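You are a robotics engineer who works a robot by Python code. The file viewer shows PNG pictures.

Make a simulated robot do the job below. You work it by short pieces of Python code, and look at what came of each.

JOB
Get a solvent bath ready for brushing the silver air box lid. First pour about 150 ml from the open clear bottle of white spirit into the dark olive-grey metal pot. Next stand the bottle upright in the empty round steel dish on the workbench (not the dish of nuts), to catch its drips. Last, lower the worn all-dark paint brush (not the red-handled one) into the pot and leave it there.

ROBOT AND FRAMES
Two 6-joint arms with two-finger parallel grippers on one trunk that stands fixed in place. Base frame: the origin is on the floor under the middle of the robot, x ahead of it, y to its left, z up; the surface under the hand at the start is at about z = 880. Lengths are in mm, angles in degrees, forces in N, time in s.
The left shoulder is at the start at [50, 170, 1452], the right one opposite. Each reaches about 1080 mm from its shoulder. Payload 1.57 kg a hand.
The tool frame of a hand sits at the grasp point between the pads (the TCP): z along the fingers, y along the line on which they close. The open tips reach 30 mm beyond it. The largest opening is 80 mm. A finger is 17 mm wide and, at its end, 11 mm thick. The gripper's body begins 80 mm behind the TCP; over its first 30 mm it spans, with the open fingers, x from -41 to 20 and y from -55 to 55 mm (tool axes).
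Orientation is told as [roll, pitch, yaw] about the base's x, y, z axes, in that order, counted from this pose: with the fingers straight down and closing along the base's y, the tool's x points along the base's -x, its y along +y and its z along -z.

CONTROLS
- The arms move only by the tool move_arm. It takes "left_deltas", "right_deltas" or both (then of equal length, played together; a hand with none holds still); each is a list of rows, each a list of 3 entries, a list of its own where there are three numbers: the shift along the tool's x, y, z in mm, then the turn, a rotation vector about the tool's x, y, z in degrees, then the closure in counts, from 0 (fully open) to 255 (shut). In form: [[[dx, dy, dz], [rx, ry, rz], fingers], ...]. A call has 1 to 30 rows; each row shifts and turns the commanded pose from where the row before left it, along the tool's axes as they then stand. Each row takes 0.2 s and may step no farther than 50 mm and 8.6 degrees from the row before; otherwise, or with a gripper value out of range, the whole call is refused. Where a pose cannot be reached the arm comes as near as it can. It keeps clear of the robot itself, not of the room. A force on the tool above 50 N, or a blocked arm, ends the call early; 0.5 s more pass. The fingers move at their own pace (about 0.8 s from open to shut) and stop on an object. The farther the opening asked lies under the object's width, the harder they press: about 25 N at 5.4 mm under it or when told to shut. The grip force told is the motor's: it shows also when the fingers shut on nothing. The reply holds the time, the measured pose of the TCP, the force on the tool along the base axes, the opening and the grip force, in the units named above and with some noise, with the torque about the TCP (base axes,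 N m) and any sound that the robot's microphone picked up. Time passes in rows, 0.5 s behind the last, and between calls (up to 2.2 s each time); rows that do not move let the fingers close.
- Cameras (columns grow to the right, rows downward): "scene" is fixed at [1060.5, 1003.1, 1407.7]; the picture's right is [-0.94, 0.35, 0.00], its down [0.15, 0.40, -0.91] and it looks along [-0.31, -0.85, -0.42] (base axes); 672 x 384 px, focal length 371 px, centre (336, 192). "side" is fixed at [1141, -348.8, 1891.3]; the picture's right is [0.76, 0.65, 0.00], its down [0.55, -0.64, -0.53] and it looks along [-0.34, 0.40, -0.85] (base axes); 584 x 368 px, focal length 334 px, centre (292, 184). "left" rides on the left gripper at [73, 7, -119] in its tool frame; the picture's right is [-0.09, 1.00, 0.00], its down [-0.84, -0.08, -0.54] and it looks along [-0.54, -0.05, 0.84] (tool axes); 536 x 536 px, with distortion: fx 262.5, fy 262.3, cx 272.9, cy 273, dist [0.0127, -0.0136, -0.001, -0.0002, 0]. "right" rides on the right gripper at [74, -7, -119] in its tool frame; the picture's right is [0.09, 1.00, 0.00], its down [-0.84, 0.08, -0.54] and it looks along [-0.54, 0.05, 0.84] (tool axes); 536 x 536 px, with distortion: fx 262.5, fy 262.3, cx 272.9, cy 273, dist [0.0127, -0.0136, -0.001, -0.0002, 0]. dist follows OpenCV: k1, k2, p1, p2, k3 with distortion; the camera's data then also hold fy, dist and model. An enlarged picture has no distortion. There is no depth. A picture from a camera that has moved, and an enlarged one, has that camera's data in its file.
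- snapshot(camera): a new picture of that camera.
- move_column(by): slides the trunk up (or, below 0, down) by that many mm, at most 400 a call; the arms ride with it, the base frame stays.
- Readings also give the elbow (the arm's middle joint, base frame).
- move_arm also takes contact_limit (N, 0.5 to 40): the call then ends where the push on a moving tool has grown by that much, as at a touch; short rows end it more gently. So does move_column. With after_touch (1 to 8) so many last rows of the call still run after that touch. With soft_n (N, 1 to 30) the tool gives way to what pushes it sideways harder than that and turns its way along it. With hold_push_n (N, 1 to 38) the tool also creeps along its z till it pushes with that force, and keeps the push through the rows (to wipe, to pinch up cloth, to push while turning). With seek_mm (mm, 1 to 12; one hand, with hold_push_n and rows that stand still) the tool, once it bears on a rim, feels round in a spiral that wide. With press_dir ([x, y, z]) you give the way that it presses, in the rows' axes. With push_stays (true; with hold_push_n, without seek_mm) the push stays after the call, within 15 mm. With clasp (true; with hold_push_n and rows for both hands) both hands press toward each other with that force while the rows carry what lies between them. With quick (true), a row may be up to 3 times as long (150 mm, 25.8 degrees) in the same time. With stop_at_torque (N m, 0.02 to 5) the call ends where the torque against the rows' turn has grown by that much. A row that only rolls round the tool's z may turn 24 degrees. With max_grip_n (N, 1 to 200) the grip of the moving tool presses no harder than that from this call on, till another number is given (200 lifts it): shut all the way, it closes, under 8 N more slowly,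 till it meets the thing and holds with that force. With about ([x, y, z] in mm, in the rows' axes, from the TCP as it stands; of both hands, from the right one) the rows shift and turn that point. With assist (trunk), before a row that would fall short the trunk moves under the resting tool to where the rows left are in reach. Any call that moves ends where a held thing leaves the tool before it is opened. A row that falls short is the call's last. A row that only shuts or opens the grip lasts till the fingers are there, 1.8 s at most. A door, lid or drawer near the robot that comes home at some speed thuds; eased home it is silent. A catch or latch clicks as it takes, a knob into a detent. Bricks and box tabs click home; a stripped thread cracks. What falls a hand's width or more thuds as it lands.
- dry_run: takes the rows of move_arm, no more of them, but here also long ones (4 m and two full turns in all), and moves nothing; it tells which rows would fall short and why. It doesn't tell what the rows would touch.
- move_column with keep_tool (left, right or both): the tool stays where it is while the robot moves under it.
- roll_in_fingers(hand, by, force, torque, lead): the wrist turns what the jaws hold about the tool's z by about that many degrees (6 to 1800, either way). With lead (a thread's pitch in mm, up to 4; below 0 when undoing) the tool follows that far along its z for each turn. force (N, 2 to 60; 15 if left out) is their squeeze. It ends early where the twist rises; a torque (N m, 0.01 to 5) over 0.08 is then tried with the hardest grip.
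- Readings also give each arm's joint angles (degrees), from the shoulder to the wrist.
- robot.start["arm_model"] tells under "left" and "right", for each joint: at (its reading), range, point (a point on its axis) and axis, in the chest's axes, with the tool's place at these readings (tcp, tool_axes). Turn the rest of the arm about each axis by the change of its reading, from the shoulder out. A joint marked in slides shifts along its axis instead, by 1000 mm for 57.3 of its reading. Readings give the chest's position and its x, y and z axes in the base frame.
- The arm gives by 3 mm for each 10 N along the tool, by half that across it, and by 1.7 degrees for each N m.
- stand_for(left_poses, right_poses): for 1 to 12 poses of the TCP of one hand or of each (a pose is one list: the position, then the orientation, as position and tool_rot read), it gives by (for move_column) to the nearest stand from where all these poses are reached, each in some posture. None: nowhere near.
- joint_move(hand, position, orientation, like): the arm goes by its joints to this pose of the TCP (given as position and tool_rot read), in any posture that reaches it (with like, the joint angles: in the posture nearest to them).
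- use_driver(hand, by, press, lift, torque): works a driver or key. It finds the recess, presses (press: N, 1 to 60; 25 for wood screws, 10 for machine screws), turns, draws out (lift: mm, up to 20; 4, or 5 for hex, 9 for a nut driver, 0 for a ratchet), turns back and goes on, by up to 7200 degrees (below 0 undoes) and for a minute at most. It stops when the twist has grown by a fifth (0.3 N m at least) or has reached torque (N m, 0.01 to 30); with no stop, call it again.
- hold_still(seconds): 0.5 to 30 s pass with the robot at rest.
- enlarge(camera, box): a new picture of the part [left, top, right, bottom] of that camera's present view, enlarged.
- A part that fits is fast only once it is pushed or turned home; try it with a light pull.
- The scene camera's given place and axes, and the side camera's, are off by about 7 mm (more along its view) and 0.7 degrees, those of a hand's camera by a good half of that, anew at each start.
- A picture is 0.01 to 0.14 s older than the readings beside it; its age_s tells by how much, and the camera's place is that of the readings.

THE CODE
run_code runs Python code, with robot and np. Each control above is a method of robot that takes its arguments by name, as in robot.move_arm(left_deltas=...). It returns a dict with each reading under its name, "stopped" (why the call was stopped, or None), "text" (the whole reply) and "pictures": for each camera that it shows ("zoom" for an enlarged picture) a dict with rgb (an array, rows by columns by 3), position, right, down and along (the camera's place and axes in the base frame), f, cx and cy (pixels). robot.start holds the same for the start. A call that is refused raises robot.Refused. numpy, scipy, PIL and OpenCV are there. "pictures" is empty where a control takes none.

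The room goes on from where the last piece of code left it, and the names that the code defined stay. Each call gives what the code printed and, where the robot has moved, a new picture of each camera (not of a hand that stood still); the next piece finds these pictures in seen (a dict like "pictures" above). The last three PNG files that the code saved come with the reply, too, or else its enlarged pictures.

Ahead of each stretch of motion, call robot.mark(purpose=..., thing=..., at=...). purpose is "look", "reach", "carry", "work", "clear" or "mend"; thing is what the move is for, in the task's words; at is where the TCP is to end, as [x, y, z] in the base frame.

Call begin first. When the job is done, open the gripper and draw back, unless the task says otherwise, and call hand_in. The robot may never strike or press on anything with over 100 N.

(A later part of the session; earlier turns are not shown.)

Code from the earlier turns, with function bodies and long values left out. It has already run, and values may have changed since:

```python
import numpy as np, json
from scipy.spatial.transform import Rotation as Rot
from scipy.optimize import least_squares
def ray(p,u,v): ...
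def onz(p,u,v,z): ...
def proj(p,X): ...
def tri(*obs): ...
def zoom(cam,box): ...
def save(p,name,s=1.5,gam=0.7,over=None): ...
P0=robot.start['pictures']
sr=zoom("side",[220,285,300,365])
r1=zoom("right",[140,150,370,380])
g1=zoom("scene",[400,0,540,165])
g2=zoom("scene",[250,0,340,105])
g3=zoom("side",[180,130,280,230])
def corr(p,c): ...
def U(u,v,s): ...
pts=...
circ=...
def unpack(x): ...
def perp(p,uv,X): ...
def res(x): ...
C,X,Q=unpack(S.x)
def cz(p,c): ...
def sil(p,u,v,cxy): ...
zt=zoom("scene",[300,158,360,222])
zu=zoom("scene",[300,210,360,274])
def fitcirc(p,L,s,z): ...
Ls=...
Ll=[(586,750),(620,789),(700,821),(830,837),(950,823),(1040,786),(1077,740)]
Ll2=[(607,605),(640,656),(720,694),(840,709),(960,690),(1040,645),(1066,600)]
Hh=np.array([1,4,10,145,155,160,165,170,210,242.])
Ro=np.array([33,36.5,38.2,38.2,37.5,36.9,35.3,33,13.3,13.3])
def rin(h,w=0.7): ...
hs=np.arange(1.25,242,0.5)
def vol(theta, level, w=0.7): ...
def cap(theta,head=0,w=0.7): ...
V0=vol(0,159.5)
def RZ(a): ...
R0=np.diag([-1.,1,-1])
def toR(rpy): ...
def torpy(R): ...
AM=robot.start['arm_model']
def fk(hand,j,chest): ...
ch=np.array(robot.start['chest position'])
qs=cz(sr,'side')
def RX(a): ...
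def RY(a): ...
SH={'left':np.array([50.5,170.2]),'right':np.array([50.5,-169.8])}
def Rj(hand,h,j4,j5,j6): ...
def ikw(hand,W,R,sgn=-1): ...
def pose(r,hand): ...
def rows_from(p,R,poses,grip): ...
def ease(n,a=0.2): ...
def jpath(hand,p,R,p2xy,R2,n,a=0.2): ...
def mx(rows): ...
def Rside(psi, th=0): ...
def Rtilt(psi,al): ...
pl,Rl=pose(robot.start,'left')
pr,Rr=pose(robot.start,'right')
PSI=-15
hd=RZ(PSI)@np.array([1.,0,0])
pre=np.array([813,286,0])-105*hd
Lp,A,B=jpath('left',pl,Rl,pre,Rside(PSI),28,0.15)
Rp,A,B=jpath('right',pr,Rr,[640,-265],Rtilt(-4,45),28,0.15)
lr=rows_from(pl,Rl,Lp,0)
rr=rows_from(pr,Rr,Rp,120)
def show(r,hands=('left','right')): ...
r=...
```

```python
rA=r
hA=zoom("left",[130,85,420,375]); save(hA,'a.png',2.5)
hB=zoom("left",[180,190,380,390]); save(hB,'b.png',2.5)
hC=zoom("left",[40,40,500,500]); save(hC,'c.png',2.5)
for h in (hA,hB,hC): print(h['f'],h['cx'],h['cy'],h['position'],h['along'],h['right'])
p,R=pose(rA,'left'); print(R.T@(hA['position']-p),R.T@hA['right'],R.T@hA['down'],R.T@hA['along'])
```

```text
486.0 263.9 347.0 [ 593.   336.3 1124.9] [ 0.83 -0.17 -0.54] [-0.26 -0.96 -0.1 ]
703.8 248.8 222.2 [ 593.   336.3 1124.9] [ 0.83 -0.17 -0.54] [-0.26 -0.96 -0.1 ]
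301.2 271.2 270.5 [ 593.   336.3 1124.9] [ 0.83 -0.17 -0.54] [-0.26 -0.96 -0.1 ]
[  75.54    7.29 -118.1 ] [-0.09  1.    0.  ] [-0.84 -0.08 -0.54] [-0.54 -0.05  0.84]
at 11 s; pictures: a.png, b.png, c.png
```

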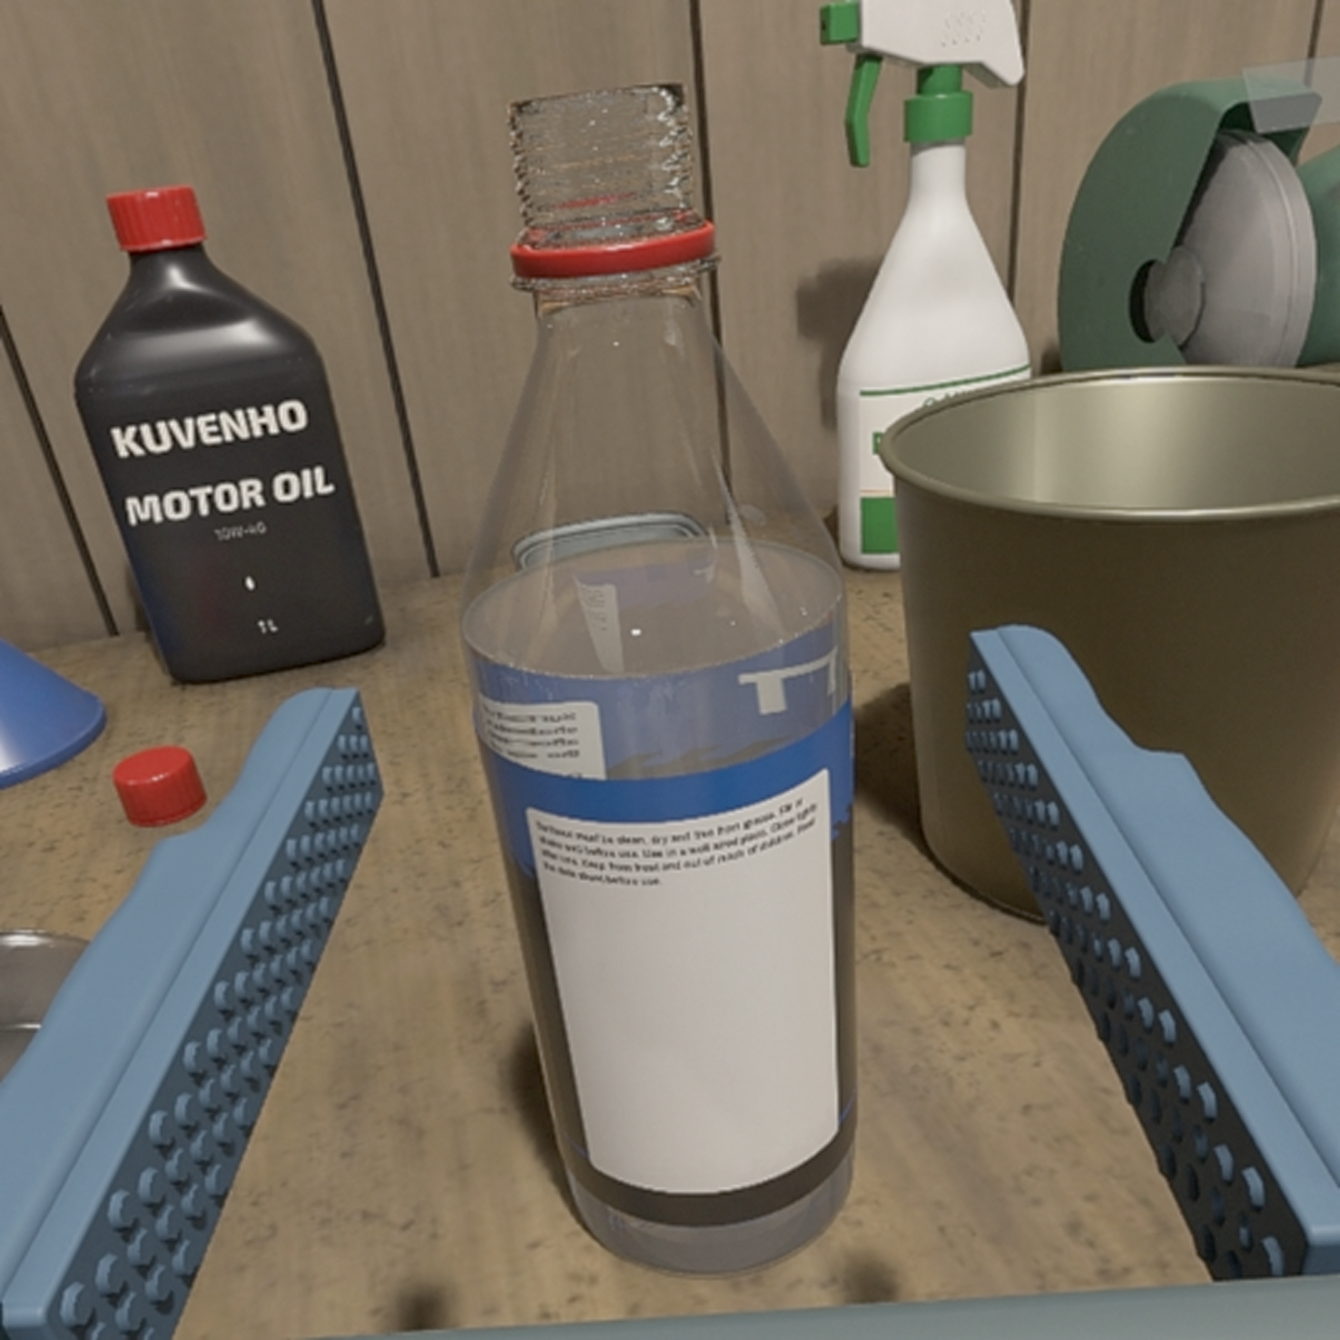

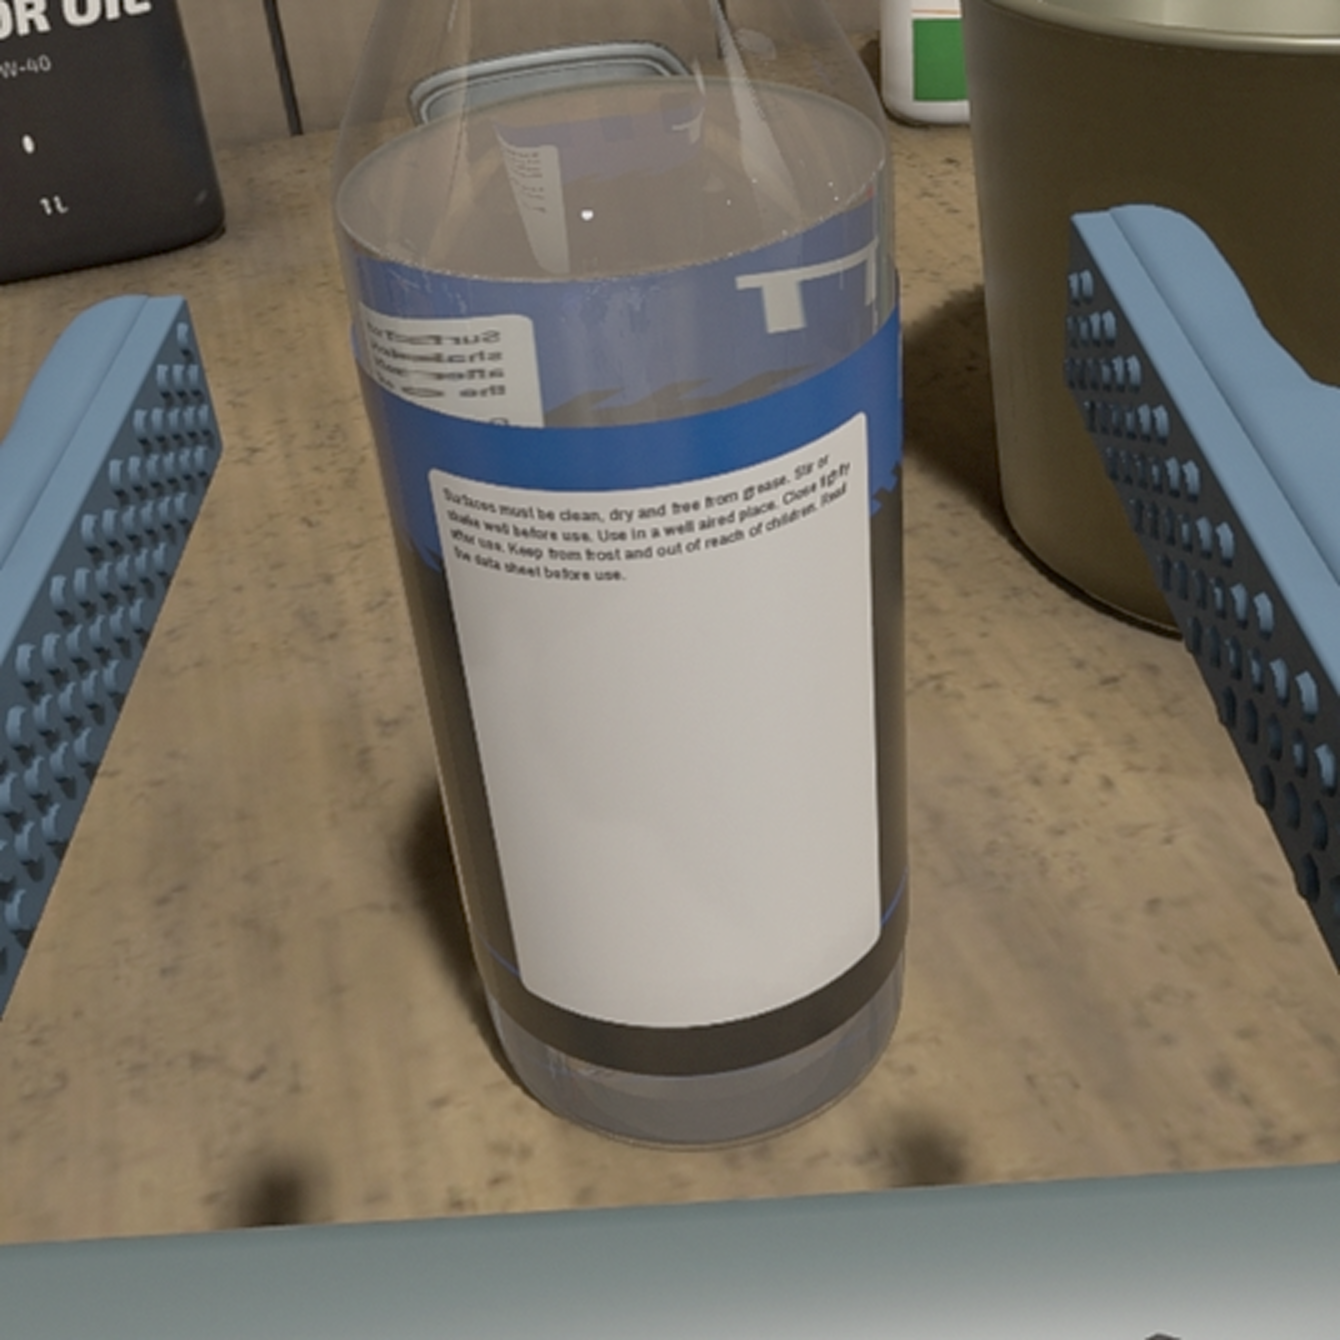

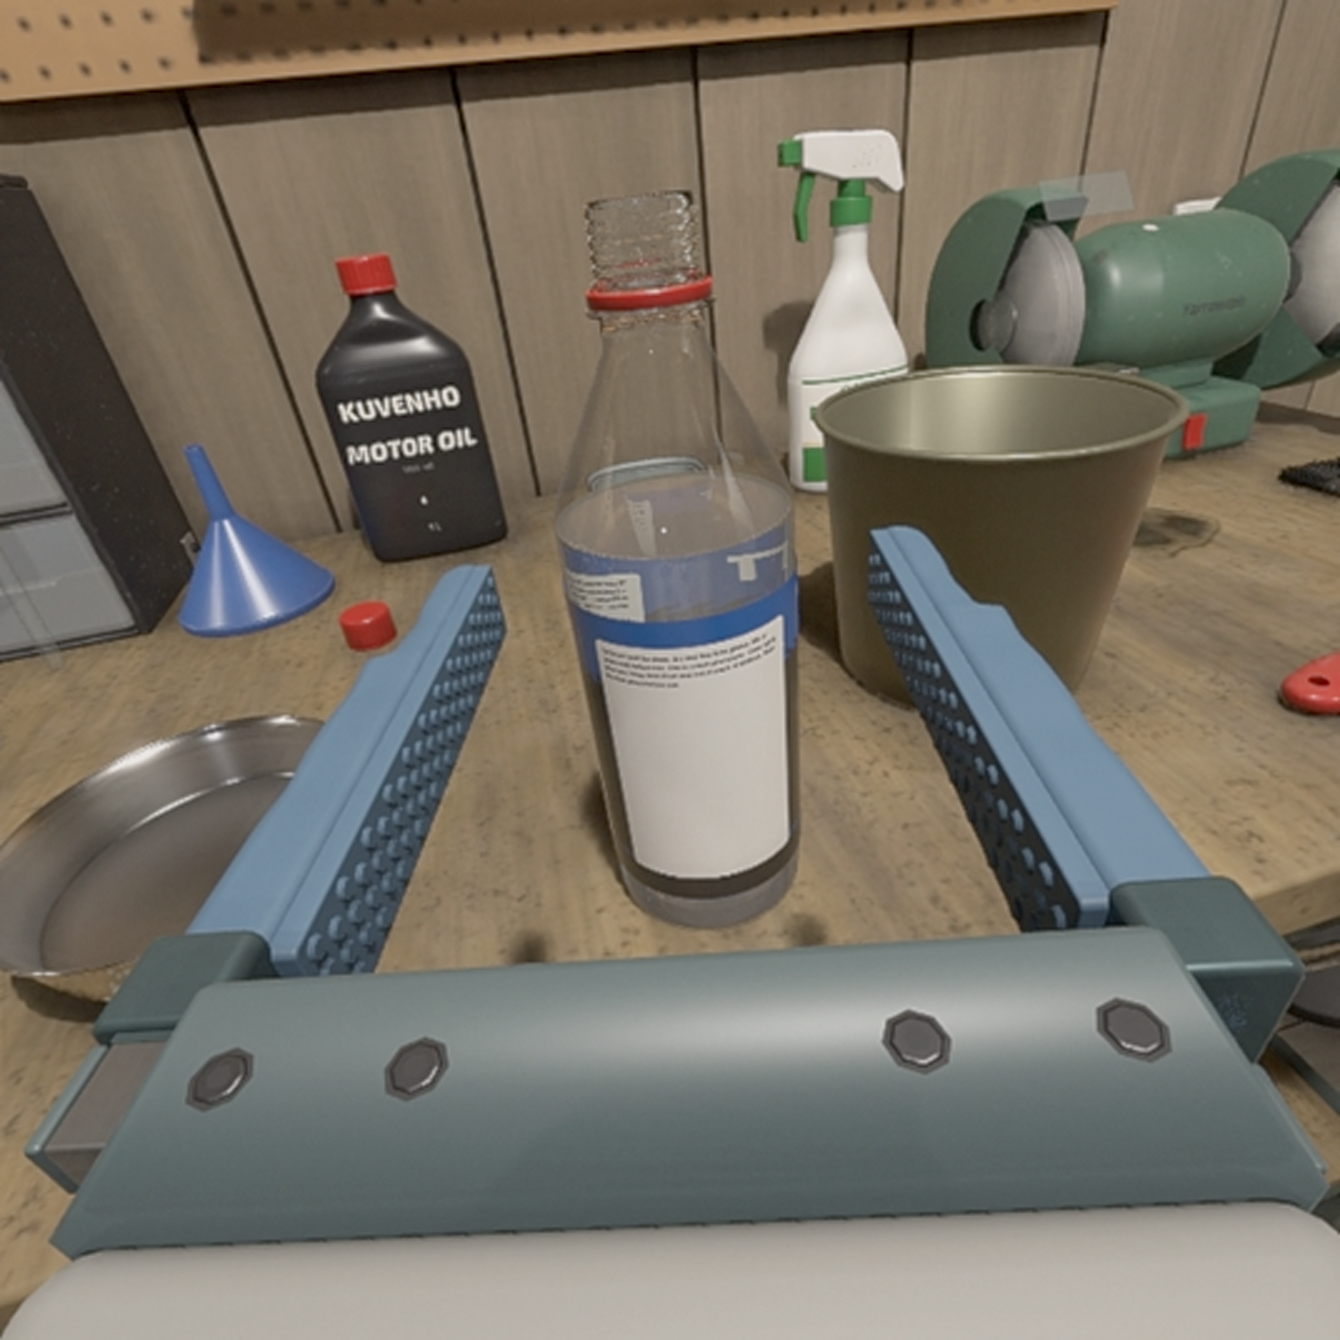

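```python
def mount(hand):
    p,R=pose(robot.start,hand); c=P0[hand]
    return dict(position=R.T@(c['position']-p),right=R.T@c['right'],down=R.T@c['down'],along=R.T@c['along'])
ML=mount('left'); print(ML)
ML['position']=np.array([73.5,7,-119.])
def toolcam(pic,M,c=np.zeros(6)):
    q=dict(pic); q.update(M); return corr(q,c)
def worldcam(pic,M,c,p,R):
    q=toolcam(pic,M,c); q['position']=p+R@q['position']
    for k in('right','down','along'): q[k]=R@q[k]
    return q
pairs=[(hB,(185,297),(1072,216)),(hB,(222,446),(1065,364)),(hC,(220,1078),(1134,1029)),(hC,(416,1068),(917,1041)),(hC,(298,958),(1083,910))]
def res2(x):
    c=x[:6]; a,xs,zs,y1,y2,xb,zb_,zt_=x[6:]
    Ps=[(a,40,zt_),(-a,40,zt_),(xs,y1,zs),(xs,y2,zs),(xb,40,zb_)]
    r=list(c[:3]/2.5)+list(c[3:]/0.35)+[(xs-20)/1.5,(zt_-30)/1.0,(xb-9)/2]
    for (pic,uL,uR),P in zip(pairs,Ps):
        q=toolcam(pic,ML,c)
        w=2.0 if P[2]!=zb_ else 5
        r+=list((proj(q,np.array([P[0],-P[1],P[2]]))[0]*2.5-uL)/w)+list((proj(q,np.array(P))[0]*2.5-uR)/w)
    return np.array(r)
S2=least_squares(res2,[0]*6+[7.5,20,-88,35,20,9,-65,30]); cL=S2.x[:6]; print(S2.x,S2.cost); 
# bottle
silB=[(350,322),(378,440),(410,570),(440,720),(467,860),(485,965),(899,300),(903,420),(904,560),(906,720),(908,850),(906,920)]
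labtop=[(362,362),(420,405),(500,424),(600,428),(700,416),(800,383),(880,330)]
labbot=[(500,1015),(560,1055),(640,1074),(700,1075),(780,1060),(860,1013)]
def fitbottle(q,silB,circs,s=2.5):
    def f(x):
        r=[]
        for u,v in silB:
            o,d=ray(q,u/s,v/s); n=np.array([-d[1],d[0]]);n/=np.linalg.norm(n); r.append(abs((o[:2]-x[:2])@n)-x[2])
        for L,z in circs:
            for u,v in L: r.append(0.5*(np.linalg.norm(onz(q,u/s,v/s,z)[:2]-x[:2])-x[2]))
        return r
    S=least_squares(f,[813,286,38]); return S.x,S.fun
p,R=pose(rA,'left')
for RR in (R,Rside(PSI)):
    q=worldcam(hB,ML,cL,p,RR)
    for circs in ([(labbot,903.3)],[(labtop,1020.5)]):
        x,f=fitbottle(q,silB,circs); print(x,RR.T@(np.array([*x[:2],p[2]])-p),np.abs(f).max())
print(R[:,2],R[:,0],np.degrees(np.arctan2(R[1,2],R[0,2])))
```

```text
{'position': array([  75.01,    6.5 , -119.37]), 'right': array([-0.09,  1.  ,  0.  ]), 'down': array([-0.84, -0.08, -0.54]), 'along': array([-0.54, -0.05,  0.84])}
[ -2.74  -0.75   1.58  -0.08  -0.21   0.48   7.56  19.64 -87.27  32.52  17.84   7.59 -67.63  29.75] 6.734640157267895
[811.36 288.59  36.87] [ -0.2   -3.55 105.  ] 0.9824037830036616
[808.19 289.26  36.32] [ -0.19  -3.36 101.77] 0.7530300853158636
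[810.95 288.62  36.84] [  0.    -3.1  104.61] 0.8979441816472296
[807.88 289.29  36.31] [  0.    -2.95 101.48] 0.8802050389835898
[ 0.97 -0.26  0.  ] [-0. -0.  1.] -15.200244996751866
at 11 s; pictures: none, as the robot has not moved
```

```python
MR=mount('right'); MR['position']=np.array([74,-7,-119.]); 
gl=zoom("scene",[350,160,450,220]); save(gl,'a.png',2)
gs=zoom("side",[270,70,360,150]); save(gs,'b.png',2)
ss=zoom("side",[315,118,375,182]); save(ss,'c.png',2.5)
```

```text
at 11 s; pictures: a.png, b.png, c.png
```

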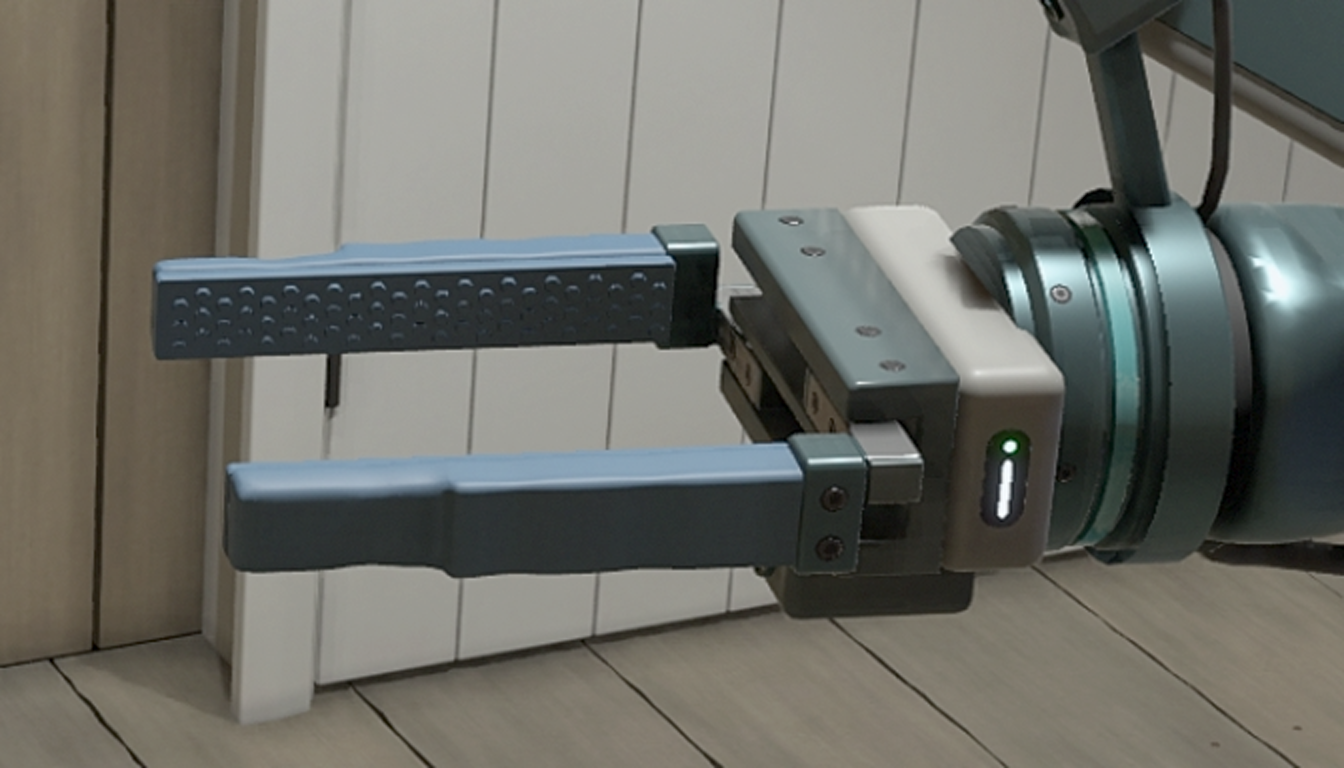

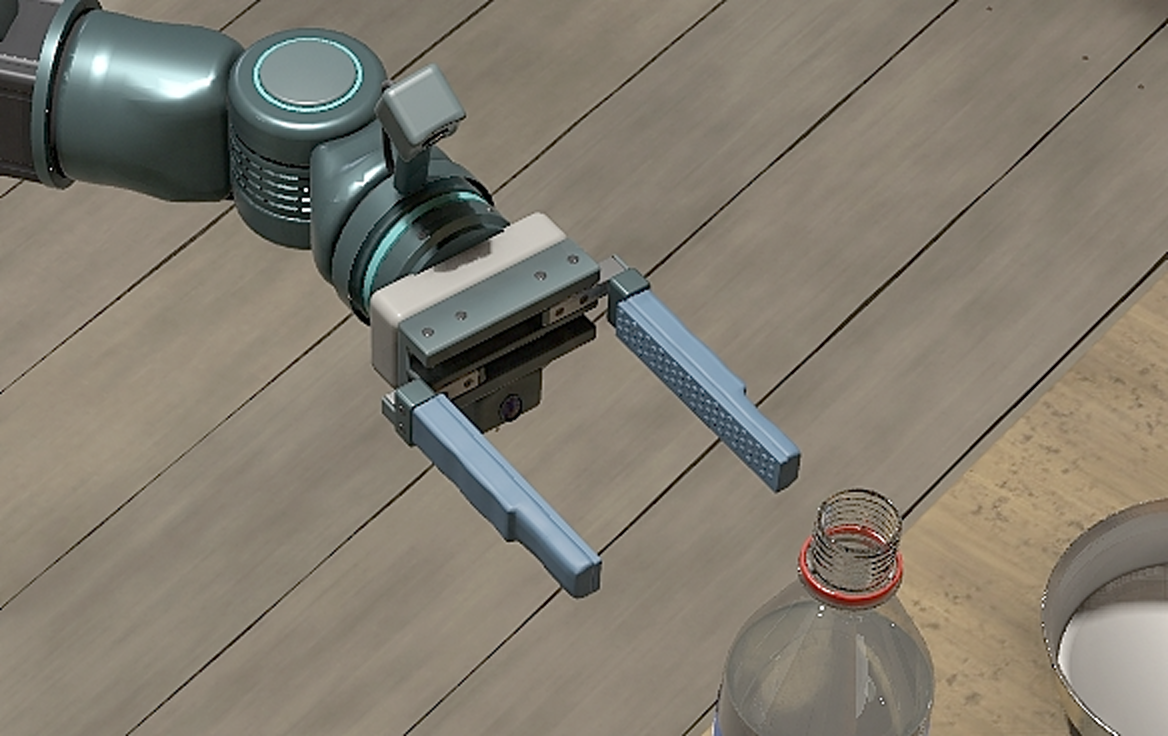

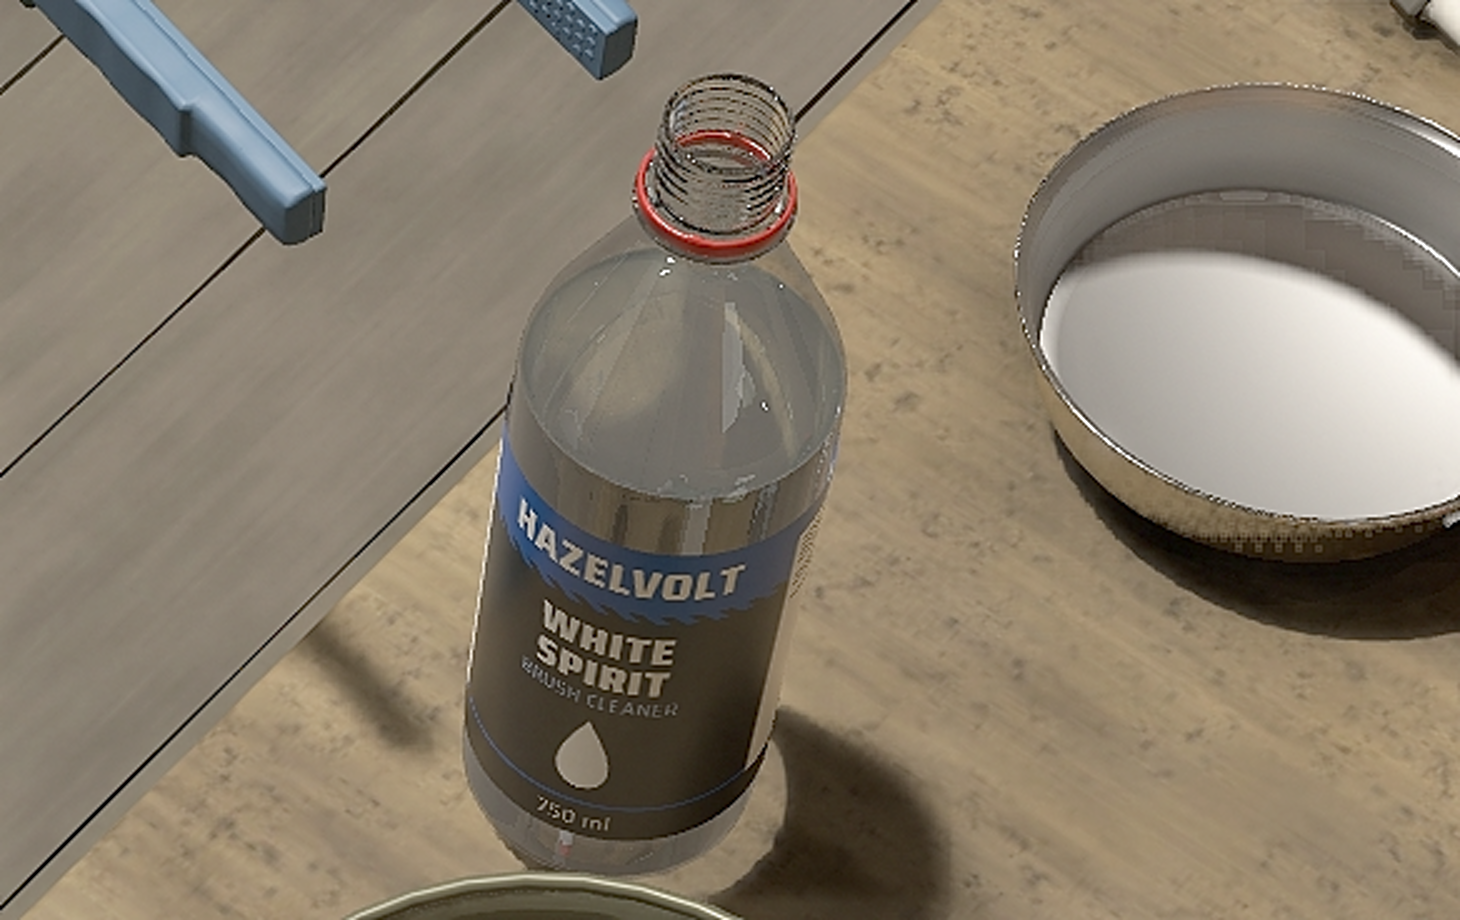

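```python
class BA:
    def __init__(s): s.names=[];s.x0=[];s.sl={};s.prior=[];s.obs=[]
    def var(s,n,v,sig=None):
        v=np.atleast_1d(np.array(v,float)); i=len(s.x0); s.sl[n]=slice(i,i+len(v)); s.x0+=list(v)
        if sig is not None: s.prior.append((n,v,np.array(sig,float)))
    def solve(s):
        def f(x):
            V={n:x[k] for n,k in s.sl.items()}; r=[(V[n]-v)/sg for n,v,sg in s.prior]
            r+=[np.atleast_1d(o(V)) for o in s.obs]; return np.concatenate(r)
        S=least_squares(f,np.array(s.x0),x_scale='jac'); s.x0=list(S.x); s.S=S; s.V={n:S.x[k] for n,k in s.sl.items()}
        cov=np.linalg.pinv(S.jac.T@S.jac); s.sd={n:np.sqrt(np.diag(cov))[k] for n,k in s.sl.items()}; return s.V
ba=BA()
for c in('scene','side'): ba.var(c,np.zeros(6),[6,6,6,.5,.5,.5])
ba.x0[:6]=list(C['scene']); ba.x0[6:12]=list(C['side'])
for c in('left','right'): ba.var(c,np.zeros(6),[2.5]*3+[.35]*3)
POS={}
def addpose(n,hand,p,R): POS[n]=(hand,p,R); ba.var(n,np.zeros(6),[.7]*3+[.2]*3)
addpose('L0','left',*pose(robot.start,'left')); addpose('R0','right',*pose(robot.start,'right')); addpose('L1','left',*pose(rA,'left'))
def getpose(V,n):
    hand,p,R=POS[n]; return p+V[n][:3],Rot.from_rotvec(np.radians(V[n][3:])).as_matrix()@R
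def cam(V,c,pic):
    if c in('scene','side'): return corr(pic,V[c])
    hand=POS[c][0]; return worldcam(pic,ML if hand=='left' else MR,V[hand],*getpose(V,c))
def o_pt(c,pic,uv,s,Xf,w=2.5): ba.obs.append(lambda V:(proj(cam(V,c,pic),Xf(V))[0]*s-np.array(uv))/w)
def rays(q,L,s):
    L=np.array(L,float)/s; d=np.outer((L[:,0]-q['cx'])/q['f'],q['right'])+np.outer((L[:,1]-q['cy'])/q['f'],q['down'])+q['along']; return q['position'],d
def o_circ(c,pic,L,s,Cf,w=2.5):
    def f(V):
        q=cam(V,c,pic); cx,cy,z,r=Cf(V); t=np.linspace(0,2*np.pi,181); Pp=proj(q,np.stack([cx+r*np.cos(t),cy+r*np.sin(t),z+0*t],1))*s
        A=Pp[:-1];D=Pp[1:]-A; out=[]
        for uv in L:
            e=np.array(uv)-A; k=np.clip((e*D).sum(1)/(D*D).sum(1),0,1); dd=np.linalg.norm(e-k[:,None]*D,axis=1); i=dd.argmin()
            out.append((e[i,0]*D[i,1]-e[i,1]*D[i,0])/np.linalg.norm(D[i])/w)
        return np.array(out)
    ba.obs.append(f)
def o_sil(c,pic,L,s,Cf,w=0.3):
    def f(V):
        o,d=rays(cam(V,c,pic),L,s); cx,cy,r=Cf(V); n=np.stack([-d[:,1],d[:,0]],1); n/=np.linalg.norm(n,axis=1)[:,None]
        return (np.abs(n@(o[:2]-[cx,cy]))-r)/w
    ba.obs.append(f)
ba.var('tip',[7.5,40,30],[1,0.7,0.7]); ba.var('scr',[20,32.5,17.8,-87],[1.5,5,5,5])
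def T(n,f): 
    def g(V): p,R=getpose(V,n); return p+R@np.array(f(V),float)
    return g
def tip(sx,sy): return lambda V:[sx*V['tip'][0],sy*V['tip'][1],V['tip'][2]]
def scr(k,sy): return lambda V:[V['scr'][0],sy*V['scr'][k],V['scr'][3]]
for uv,f in [((185,297),tip(1,-1)),((1072,216),tip(1,1)),((222,446),tip(-1,-1)),((1065,364),tip(-1,1))]: o_pt('L1',hB,uv,2.5,T('L1',f),3)
for uv,f in [((220,1078),scr(1,-1)),((1134,1029),scr(1,1)),((416,1068),scr(2,-1)),((917,1041),scr(2,1))]: o_pt('L1',hC,uv,2.5,T('L1',f))
for uv,f in [((791,220),scr(1,1)),((812,251),scr(2,1)),((867,331),scr(2,-1)),((892,366),scr(1,-1)),((158,279),tip(1,1)),((156,359),tip(-1,1))]: o_pt('scene',gl,uv,2,T('L1',f))
for uv,f in [((428,332),scr(1,1)),((461,316),scr(2,1)),((541,275),scr(2,-1)),((573,259),scr(1,-1)),((780,463),tip(1,-1)),((777,492),tip(-1,-1))]: o_pt('side',gs,uv,2,T('L1',f))
o_pt('scene',g1,(667,817),2.5,T('L0',tip(0,-1)),3); o_pt('scene',g2,(777,852),2.5,T('R0',tip(0,-1)),3); o_pt('side',g3,(881.5,573.5),2.5,T('R0',tip(0,1)),3)
for uv,f in [((273,338),tip(1,-1)),((279,460),tip(-1,-1)),((925,395),tip(1,1)),((898,505),tip(-1,1))]: o_pt('R0',r1,uv,2,T('R0',f),4)
for uv,f in [((77,430),scr(1,-1)),((168,434),scr(2,-1)),((376,441),scr(2,1)),((456,444),scr(1,1))]: o_pt('R0',P0['right'],uv,1,T('R0',f),1.5)
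cn={'scene':'scene','side':'side','left':'L0','right':'R0'}
for k,v in pts.items():
    ba.var(k,X[k])
    for c,p_,uv in v: o_pt(cn[c],p_,uv,1,(lambda k:lambda V:V[k])(k),1.3)
o_pt('L1',hA,(154,766),2.5,lambda V:V['cap'],3); o_pt('L1',hC,(1321,681),2.5,lambda V:V['hole'],3)
for k,v in circ.items():
    ba.var(k,Q[k])
    for c,p_,L in v: o_circ(cn[c],p_,L,2,(lambda k:lambda V:V[k])(k),3)
o_circ('L1',hC,[(816,412),(860,384),(930,370),(1010,367),(1100,376),(1160,391),(1186,412),(1150,439),(1080,453),(1000,457),(900,449),(840,434)],2.5,lambda V:V['pot'],3)
o_circ('L1',hC,[(0,868),(60,797),(130,752),(200,727),(280,715),(30,974),(100,973)],2.5,lambda V:V['dish'],3)
ba.var('b',[813,286,38]); ba.var('bz',[1020.5,903.3,1039.5,1122]); ba.var('br',[36.3,14.3])
LT=lambda V:[*V['b'][:2],V['bz'][0],V['b'][2]]; LB=lambda V:[*V['b'][:2],V['bz'][1],V['b'][2]]; LV=lambda V:[*V['b'][:2],V['bz'][2],V['br'][0]]
o_sil('L1',hB,silB,2.5,lambda V:V['b'],0.25); o_circ('L1',hB,labtop,2.5,LT); o_circ('L1',hB,labbot,2.5,LB)
o_circ('L1',hB,[(338,205),(400,140),(500,102),(600,81),(720,77),(820,96),(885,160),(830,218),(720,257),(600,278),(480,278),(380,255)],2.5,LV,4)
o_sil('scene',zu,[(587,20),(593,200),(599,400),(604,560),(1078,20),(1076,200),(1073,400),(1070,560)],2.5,lambda V:V['b'],0.25)
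o_circ('scene',zt,Ll,2.5,LT,4); o_circ('scene',zu,Ll2,2.5,LB,4); o_circ('scene',zt,Ls,2.5,LV,4)
o_sil('side',ss,[(499,470),(484,560),(470,660),(831,480),(805,590),(780,705)],2.5,lambda V:V['b'],0.4)
o_pt('scene',zt,(828,105),2.5,lambda V:[*V['b'][:2],V['bz'][3]]); o_pt('side',ss,(730,120),2.5,lambda V:[*V['b'][:2],V['bz'][3]]); o_pt('L1',hA,(596,94),2.5,lambda V:[*V['b'][:2],V['bz'][3]],3)
V=ba.solve(); print(ba.S.cost,len(ba.S.fun))
for k in V: print(k,V[k],ba.sd[k])
p,R=getpose(V,'L1'); print('bottle in tool',R.T@(np.array([*V['b'][:2],p[2]])-p))
```

```text
111.94409605056043 331
scene [ 6.86 15.55  4.57 -0.27  0.08  0.11] [2.   1.74 1.7  0.09 0.07 0.1 ]
side [ 4.6   1.51  4.02  0.26  0.64 -0.39] [2.13 1.92 2.53 0.11 0.11 0.11]
left [-0.97 -0.46 -1.26 -0.   -0.18  0.44] [0.42 0.17 0.66 0.07 0.13 0.1 ]
right [-5.03  1.94  6.67 -0.48  0.16 -0.  ] [0.46 0.25 0.65 0.1  0.15 0.17]
L0 [-0.15 -0.2  -0.48  0.01  0.2  -0.03] [0.62 0.64 0.59 0.11 0.14 0.13]
R0 [-0.19  0.23 -0.3   0.01  0.02 -0.01] [0.63 0.65 0.6  0.13 0.16 0.16]
L1 [ 0.19 -0.26  0.66 -0.07  0.11  0.06] [0.58 0.57 0.58 0.11 0.14 0.12]
tip [ 7.91 41.   30.64] [0.13 0.16 0.5 ]
scr [ 18.92  34.11  18.71 -88.57] [0.37 0.24 0.16 0.6 ]
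cap [1100.53  448.48  899.76] [1.22 1.04 1.02]
hole [809.82 -20.95 893.11] [0.85 0.88 1.04]
btip [ 847.24 -282.13  885.73] [1.26 1.29 2.75]
btop [ 814.38  287.29 1120.58] [0.89 1.02 0.95]
corner [ 727.4  -447.56  878.37] [1.6  2.08 2.32]
rivet [ 987.27 -272.2   892.89] [1.37 1.32 2.55]
pot [ 919.11  103.66 1020.4    80.91] [0.74 0.7  0.66 0.23]
dish [878.94 499.4  920.26  74.73] [0.89 0.79 0.84 0.22]
b [814.49 287.73  38.14] [0.66 0.57 0.1 ]
bz [1018.9   900.62 1038.13 1121.65] [0.63 0.8  0.62 0.64]
br [    36.63 104769.95] [0.21 0.  ]
bottle in tool [ -0.04  -3.63 108.01]
at 11 s; pictures: none, as the robot has not moved
```

```python
robot.mark(purpose="reach",thing="open clear bottle of white spirit",at=[814,288,975])
r=robot.move_column(by=-75); show(r)
n=7; s=np.diff(np.r_[0,ease(n,0.3)]); sy=np.diff(np.r_[0,np.minimum(1,ease(n,0.3)*1.6)])
rows=[[[0,float(-3.6*b),float(60*a)],[0,0,0],0] for a,b in zip(s,sy)]
r=robot.move_arm(left_deltas=rows); show(r); rB=r
hD=zoom("left",[150,150,410,410]); save(hD,'a.png',2.5)
```

```text
t 12.8 stopped None chest [1.5, 2.0, 975.5]
left [707.7, 311.7, 977.0] [-44.1, 89.8, 120.9] F [0.5, 0.0, -0.4] T [0.01, 0.0, 0.02] gap 80.0 0.1 [24.2, 0.0, 2.4, 2.6, 89.8, -39.3, 90.0]
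right [638.0, -265.1, 821.1] [0.0, -45.0, -4.2] F [0.1, -0.5, -0.4] T [-0.03, -0.01, -0.01] gap 42.2 0.1 [10.9, 0.0, 0.3, 2.0, 6.7, -45.5, -9.5]
t 14.6 stopped None chest [1.6, 2.0, 975.5]
left [768.9, 300.9, 976.2] [-31.6, 89.8, 133.2] F [-0.3, 0.5, -0.4] T [0.0, 0.01, -0.02] gap 80.0 0.1 [20.4, 0.0, 3.9, 4.1, 89.8, -35.5, 90.1]
right [638.3, -265.0, 820.9] [0.0, -44.8, -4.2] F [-1.3, 0.0, -0.6] T [0.01, 0.0, -0.01] gap 42.2 0.1 [10.9, 0.0, 0.4, 2.0, 6.7, -45.5, -9.5]
at 15 s; pictures: scene, right, left, side, a.png
```

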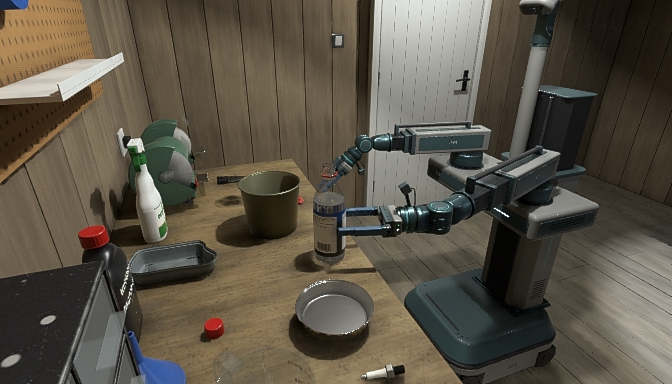

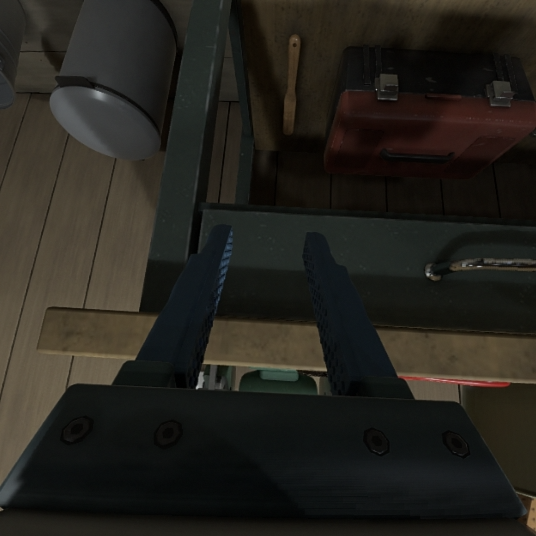

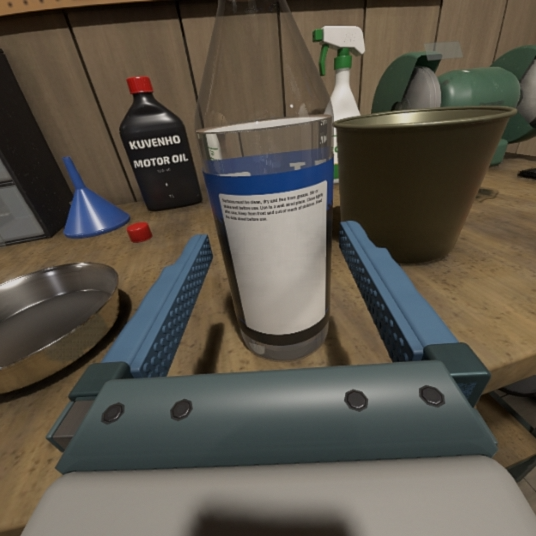

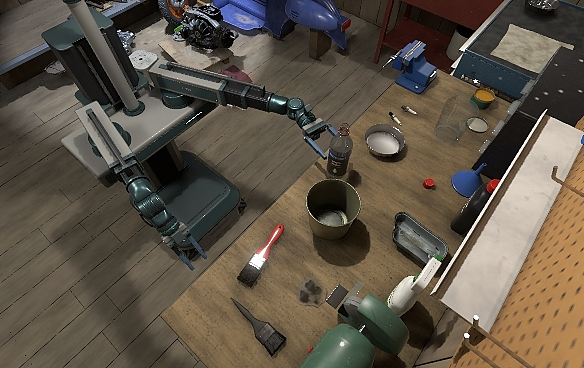

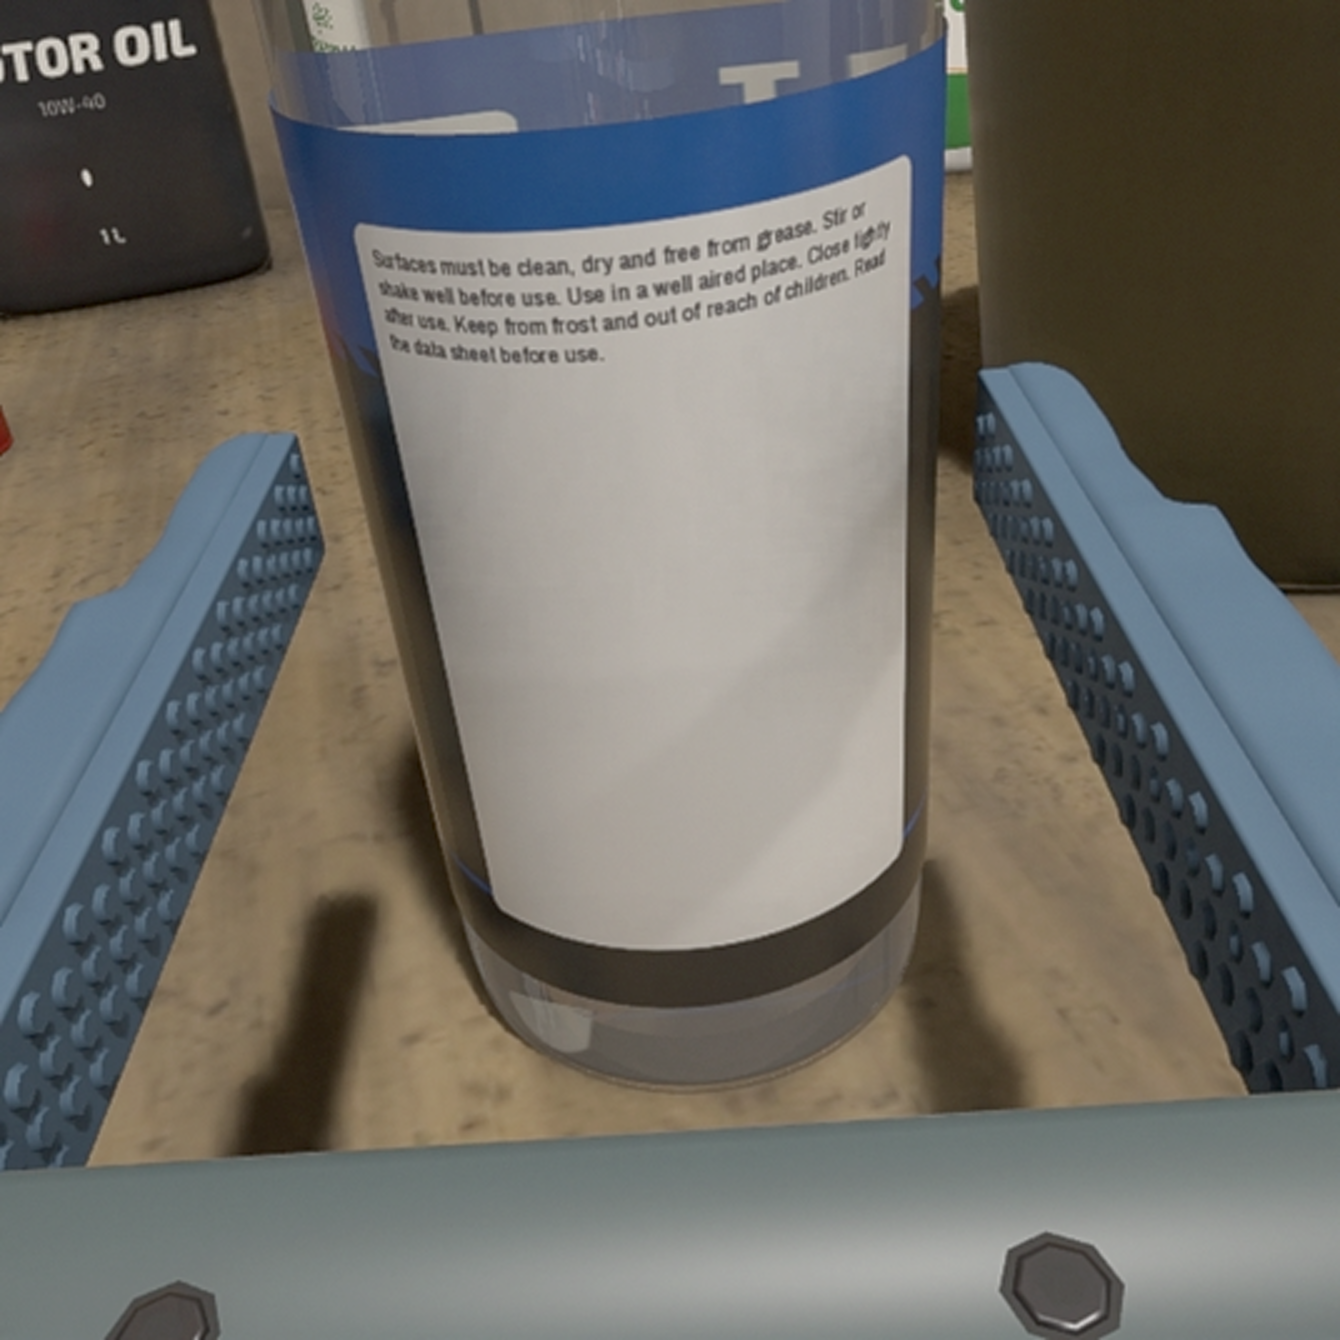

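```python
addpose('L2','left',*pose(rB,'left'))
sil2=[(271,105),(300,220),(332,352),(370,515),(410,690),(455,885),(946,50),(943,250),(938,420),(933,600),(927,780),(923,860)]
o_sil('L2',hD,sil2,2.5,lambda V:V['b'],0.25)
o_circ('L2',hD,[(290,117),(350,131),(430,135),(520,131),(640,119),(760,100),(860,76),(920,55)],2.5,LT)
o_circ('L2',hD,[(480,942),(530,980),(600,1002),(670,1008),(760,997),(840,968),(900,915)],2.5,LB)
V=ba.solve(); print(ba.S.cost,len(ba.S.fun))
for k in ('left','L1','L2','b','bz','pot','dish','tip'): print(k,V[k])
p,R=getpose(V,'L2'); print('bottle in tool',R.T@(np.array([*V['b'][:2],p[2]])-p))
# direct check in the tool frame
q=worldcam(hD,ML,V['left'],p,R)
for u,v in sil2:
    o,d=ray(q,u/2.5,v/2.5); n=np.array([-d[1],d[0]]);n/=np.linalg.norm(n); print(round(float((o[:2]-V['b'][:2])@n),2),end=' ')
for uv in [(298,435),(325,550),(980,370),(973,490)]:
    o,d=ray(toolcam(hD,ML,V['left']),uv[0]/2.5,uv[1]/2.5); print(o+d*(V['tip'][2]-o[2])/d[2])
```

```text
code17:11: RuntimeWarning: invalid value encountered in sqrt
  cov=np.linalg.pinv(S.jac.T@S.jac); s.sd={n:np.sqrt(np.diag(cov))[k] for n,k in s.sl.items()}; return s.V
121.69884956577623 364
left [-1.11 -0.51 -1.17 -0.   -0.17  0.41]
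L1 [ 0.1  -0.22  1.35 -0.04  0.1   0.08]
L2 [ 0.21 -0.27 -1.   -0.11  0.02 -0.01]
b [814.17 287.86  38.1 ]
bz [1019.68  901.51 1038.82 1122.2 ]
pot [ 918.76  103.94 1021.02   80.82]
dish [878.45 499.29 921.15  74.62]
tip [ 7.9  40.93 30.49]
bottle in tool [ 0.13  0.5  46.83]
38.39 38.15 37.98 37.94 38.0 38.01 -38.05 -38.3 -38.25 -38.22 -38.03 -37.74 [  7.61 -40.83  30.49]
[ -8.4  -41.1   30.49]
[ 7.96 41.03 30.49]
[-7.85 40.8  30.49]
at 15 s; pictures: none, as the robot has not moved
```

```python
r=robot.hold_still(seconds=2); print(r['text'][:420])
n=9; s=np.diff(np.r_[0,ease(n,0.3)]); sy=np.diff(np.r_[0,np.minimum(1,ease(n,0.3)*4)])
rows=[[[0,float(0.4*b),float(47*a)],[0,0,0],0] for a,b in zip(s,sy)]+[[[0,0,0],[0,0,0],0],[[0,0,0],[0,0,0],255]]
r=robot.move_arm(left_deltas=rows,max_grip_n=22); show(r,('left',)); rC=r
print(r['text'])
zc=zoom("scene",[290,155,370,270]); save(zc,'a.png',2)
```

```text
time: 16.6
left_position: [768.8, 300.8, 976.2]
left_tool_rot: [-33.2, 89.8, 131.5]
left_force: [-0.5, -0.8, 0.1]
left_mean force: [-0.07, 0.04, -0.15]
left_wrist_torque: [0.01, 0.0, -0.02]
left_finger_gap: 80.0
left_grasp_force: 0.0
left_joint angles: [20.4, 0.0, 3.9, 4.1, 89.7, -35.5, 90.1]
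left_elbow: [463.1, 322.0, 977.3]
right_position: [638.2, -265.1, 820.9]
right_tool_rot: [0.0, -44.8, -4.2]
right_force: [-0.3
t 19.9 stopped None chest [1.8, 2.1, 975.5]
left [814.5, 287.1, 975.5] [-21.4, 89.8, 143.5] F [0.6, 0.7, 0.1] T [0.07, 0.01, -0.02] gap 72.0 20.4 [17.7, 0.0, 5.0, 5.2, 89.8, -32.9, 90.0]
time: 19.9
left_position: [814.5, 287.1, 975.5]
left_tool_rot: [-21.4, 89.8, 143.5]
left_force: [0.6, 0.7, 0.1]
left_mean force: [-0.14, -0.5, -0.29]
left_wrist_torque: [0.07, 0.01, -0.02]
left_finger_gap: 72.0
left_grasp_force: 20.4
left_joint angles: [17.7, 0.0, 5.0, 5.2, 89.8, -32.9, 90.0]
left_elbow: [504.0, 315.0, 976.1]
right_position: [638.4, -265.0, 820.8]
right_tool_rot: [0.0, -44.8, -4.2]
right_force: [-0.2, 1.1, -0.8]
right_mean force: [0.03, -0.05, 0.25]
right_wrist_torque: [-0.03, 0.05, 0.01]
right_finger_gap: 42.2
right_grasp_force: 0.2
right_joint angles: [10.9, 0.0, 0.4, 2.0, 6.7, -45.5, -9.5]
right_elbow: [384.6, -232.3, 979.7]
left joints allow a turn about the tool's z of: [260.0, -80.0]
trunk travel left (down, up): [-482.0, 488.0]
chest position: [1.8, 2.1, 975.5]
chest axes: [[1.0, 0.0, -0.0012], [0.0, 1.0, -0.0002], [0.0012, 0.0002, 1.0]]
at 20 s; pictures: scene, left, side, a.png
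```

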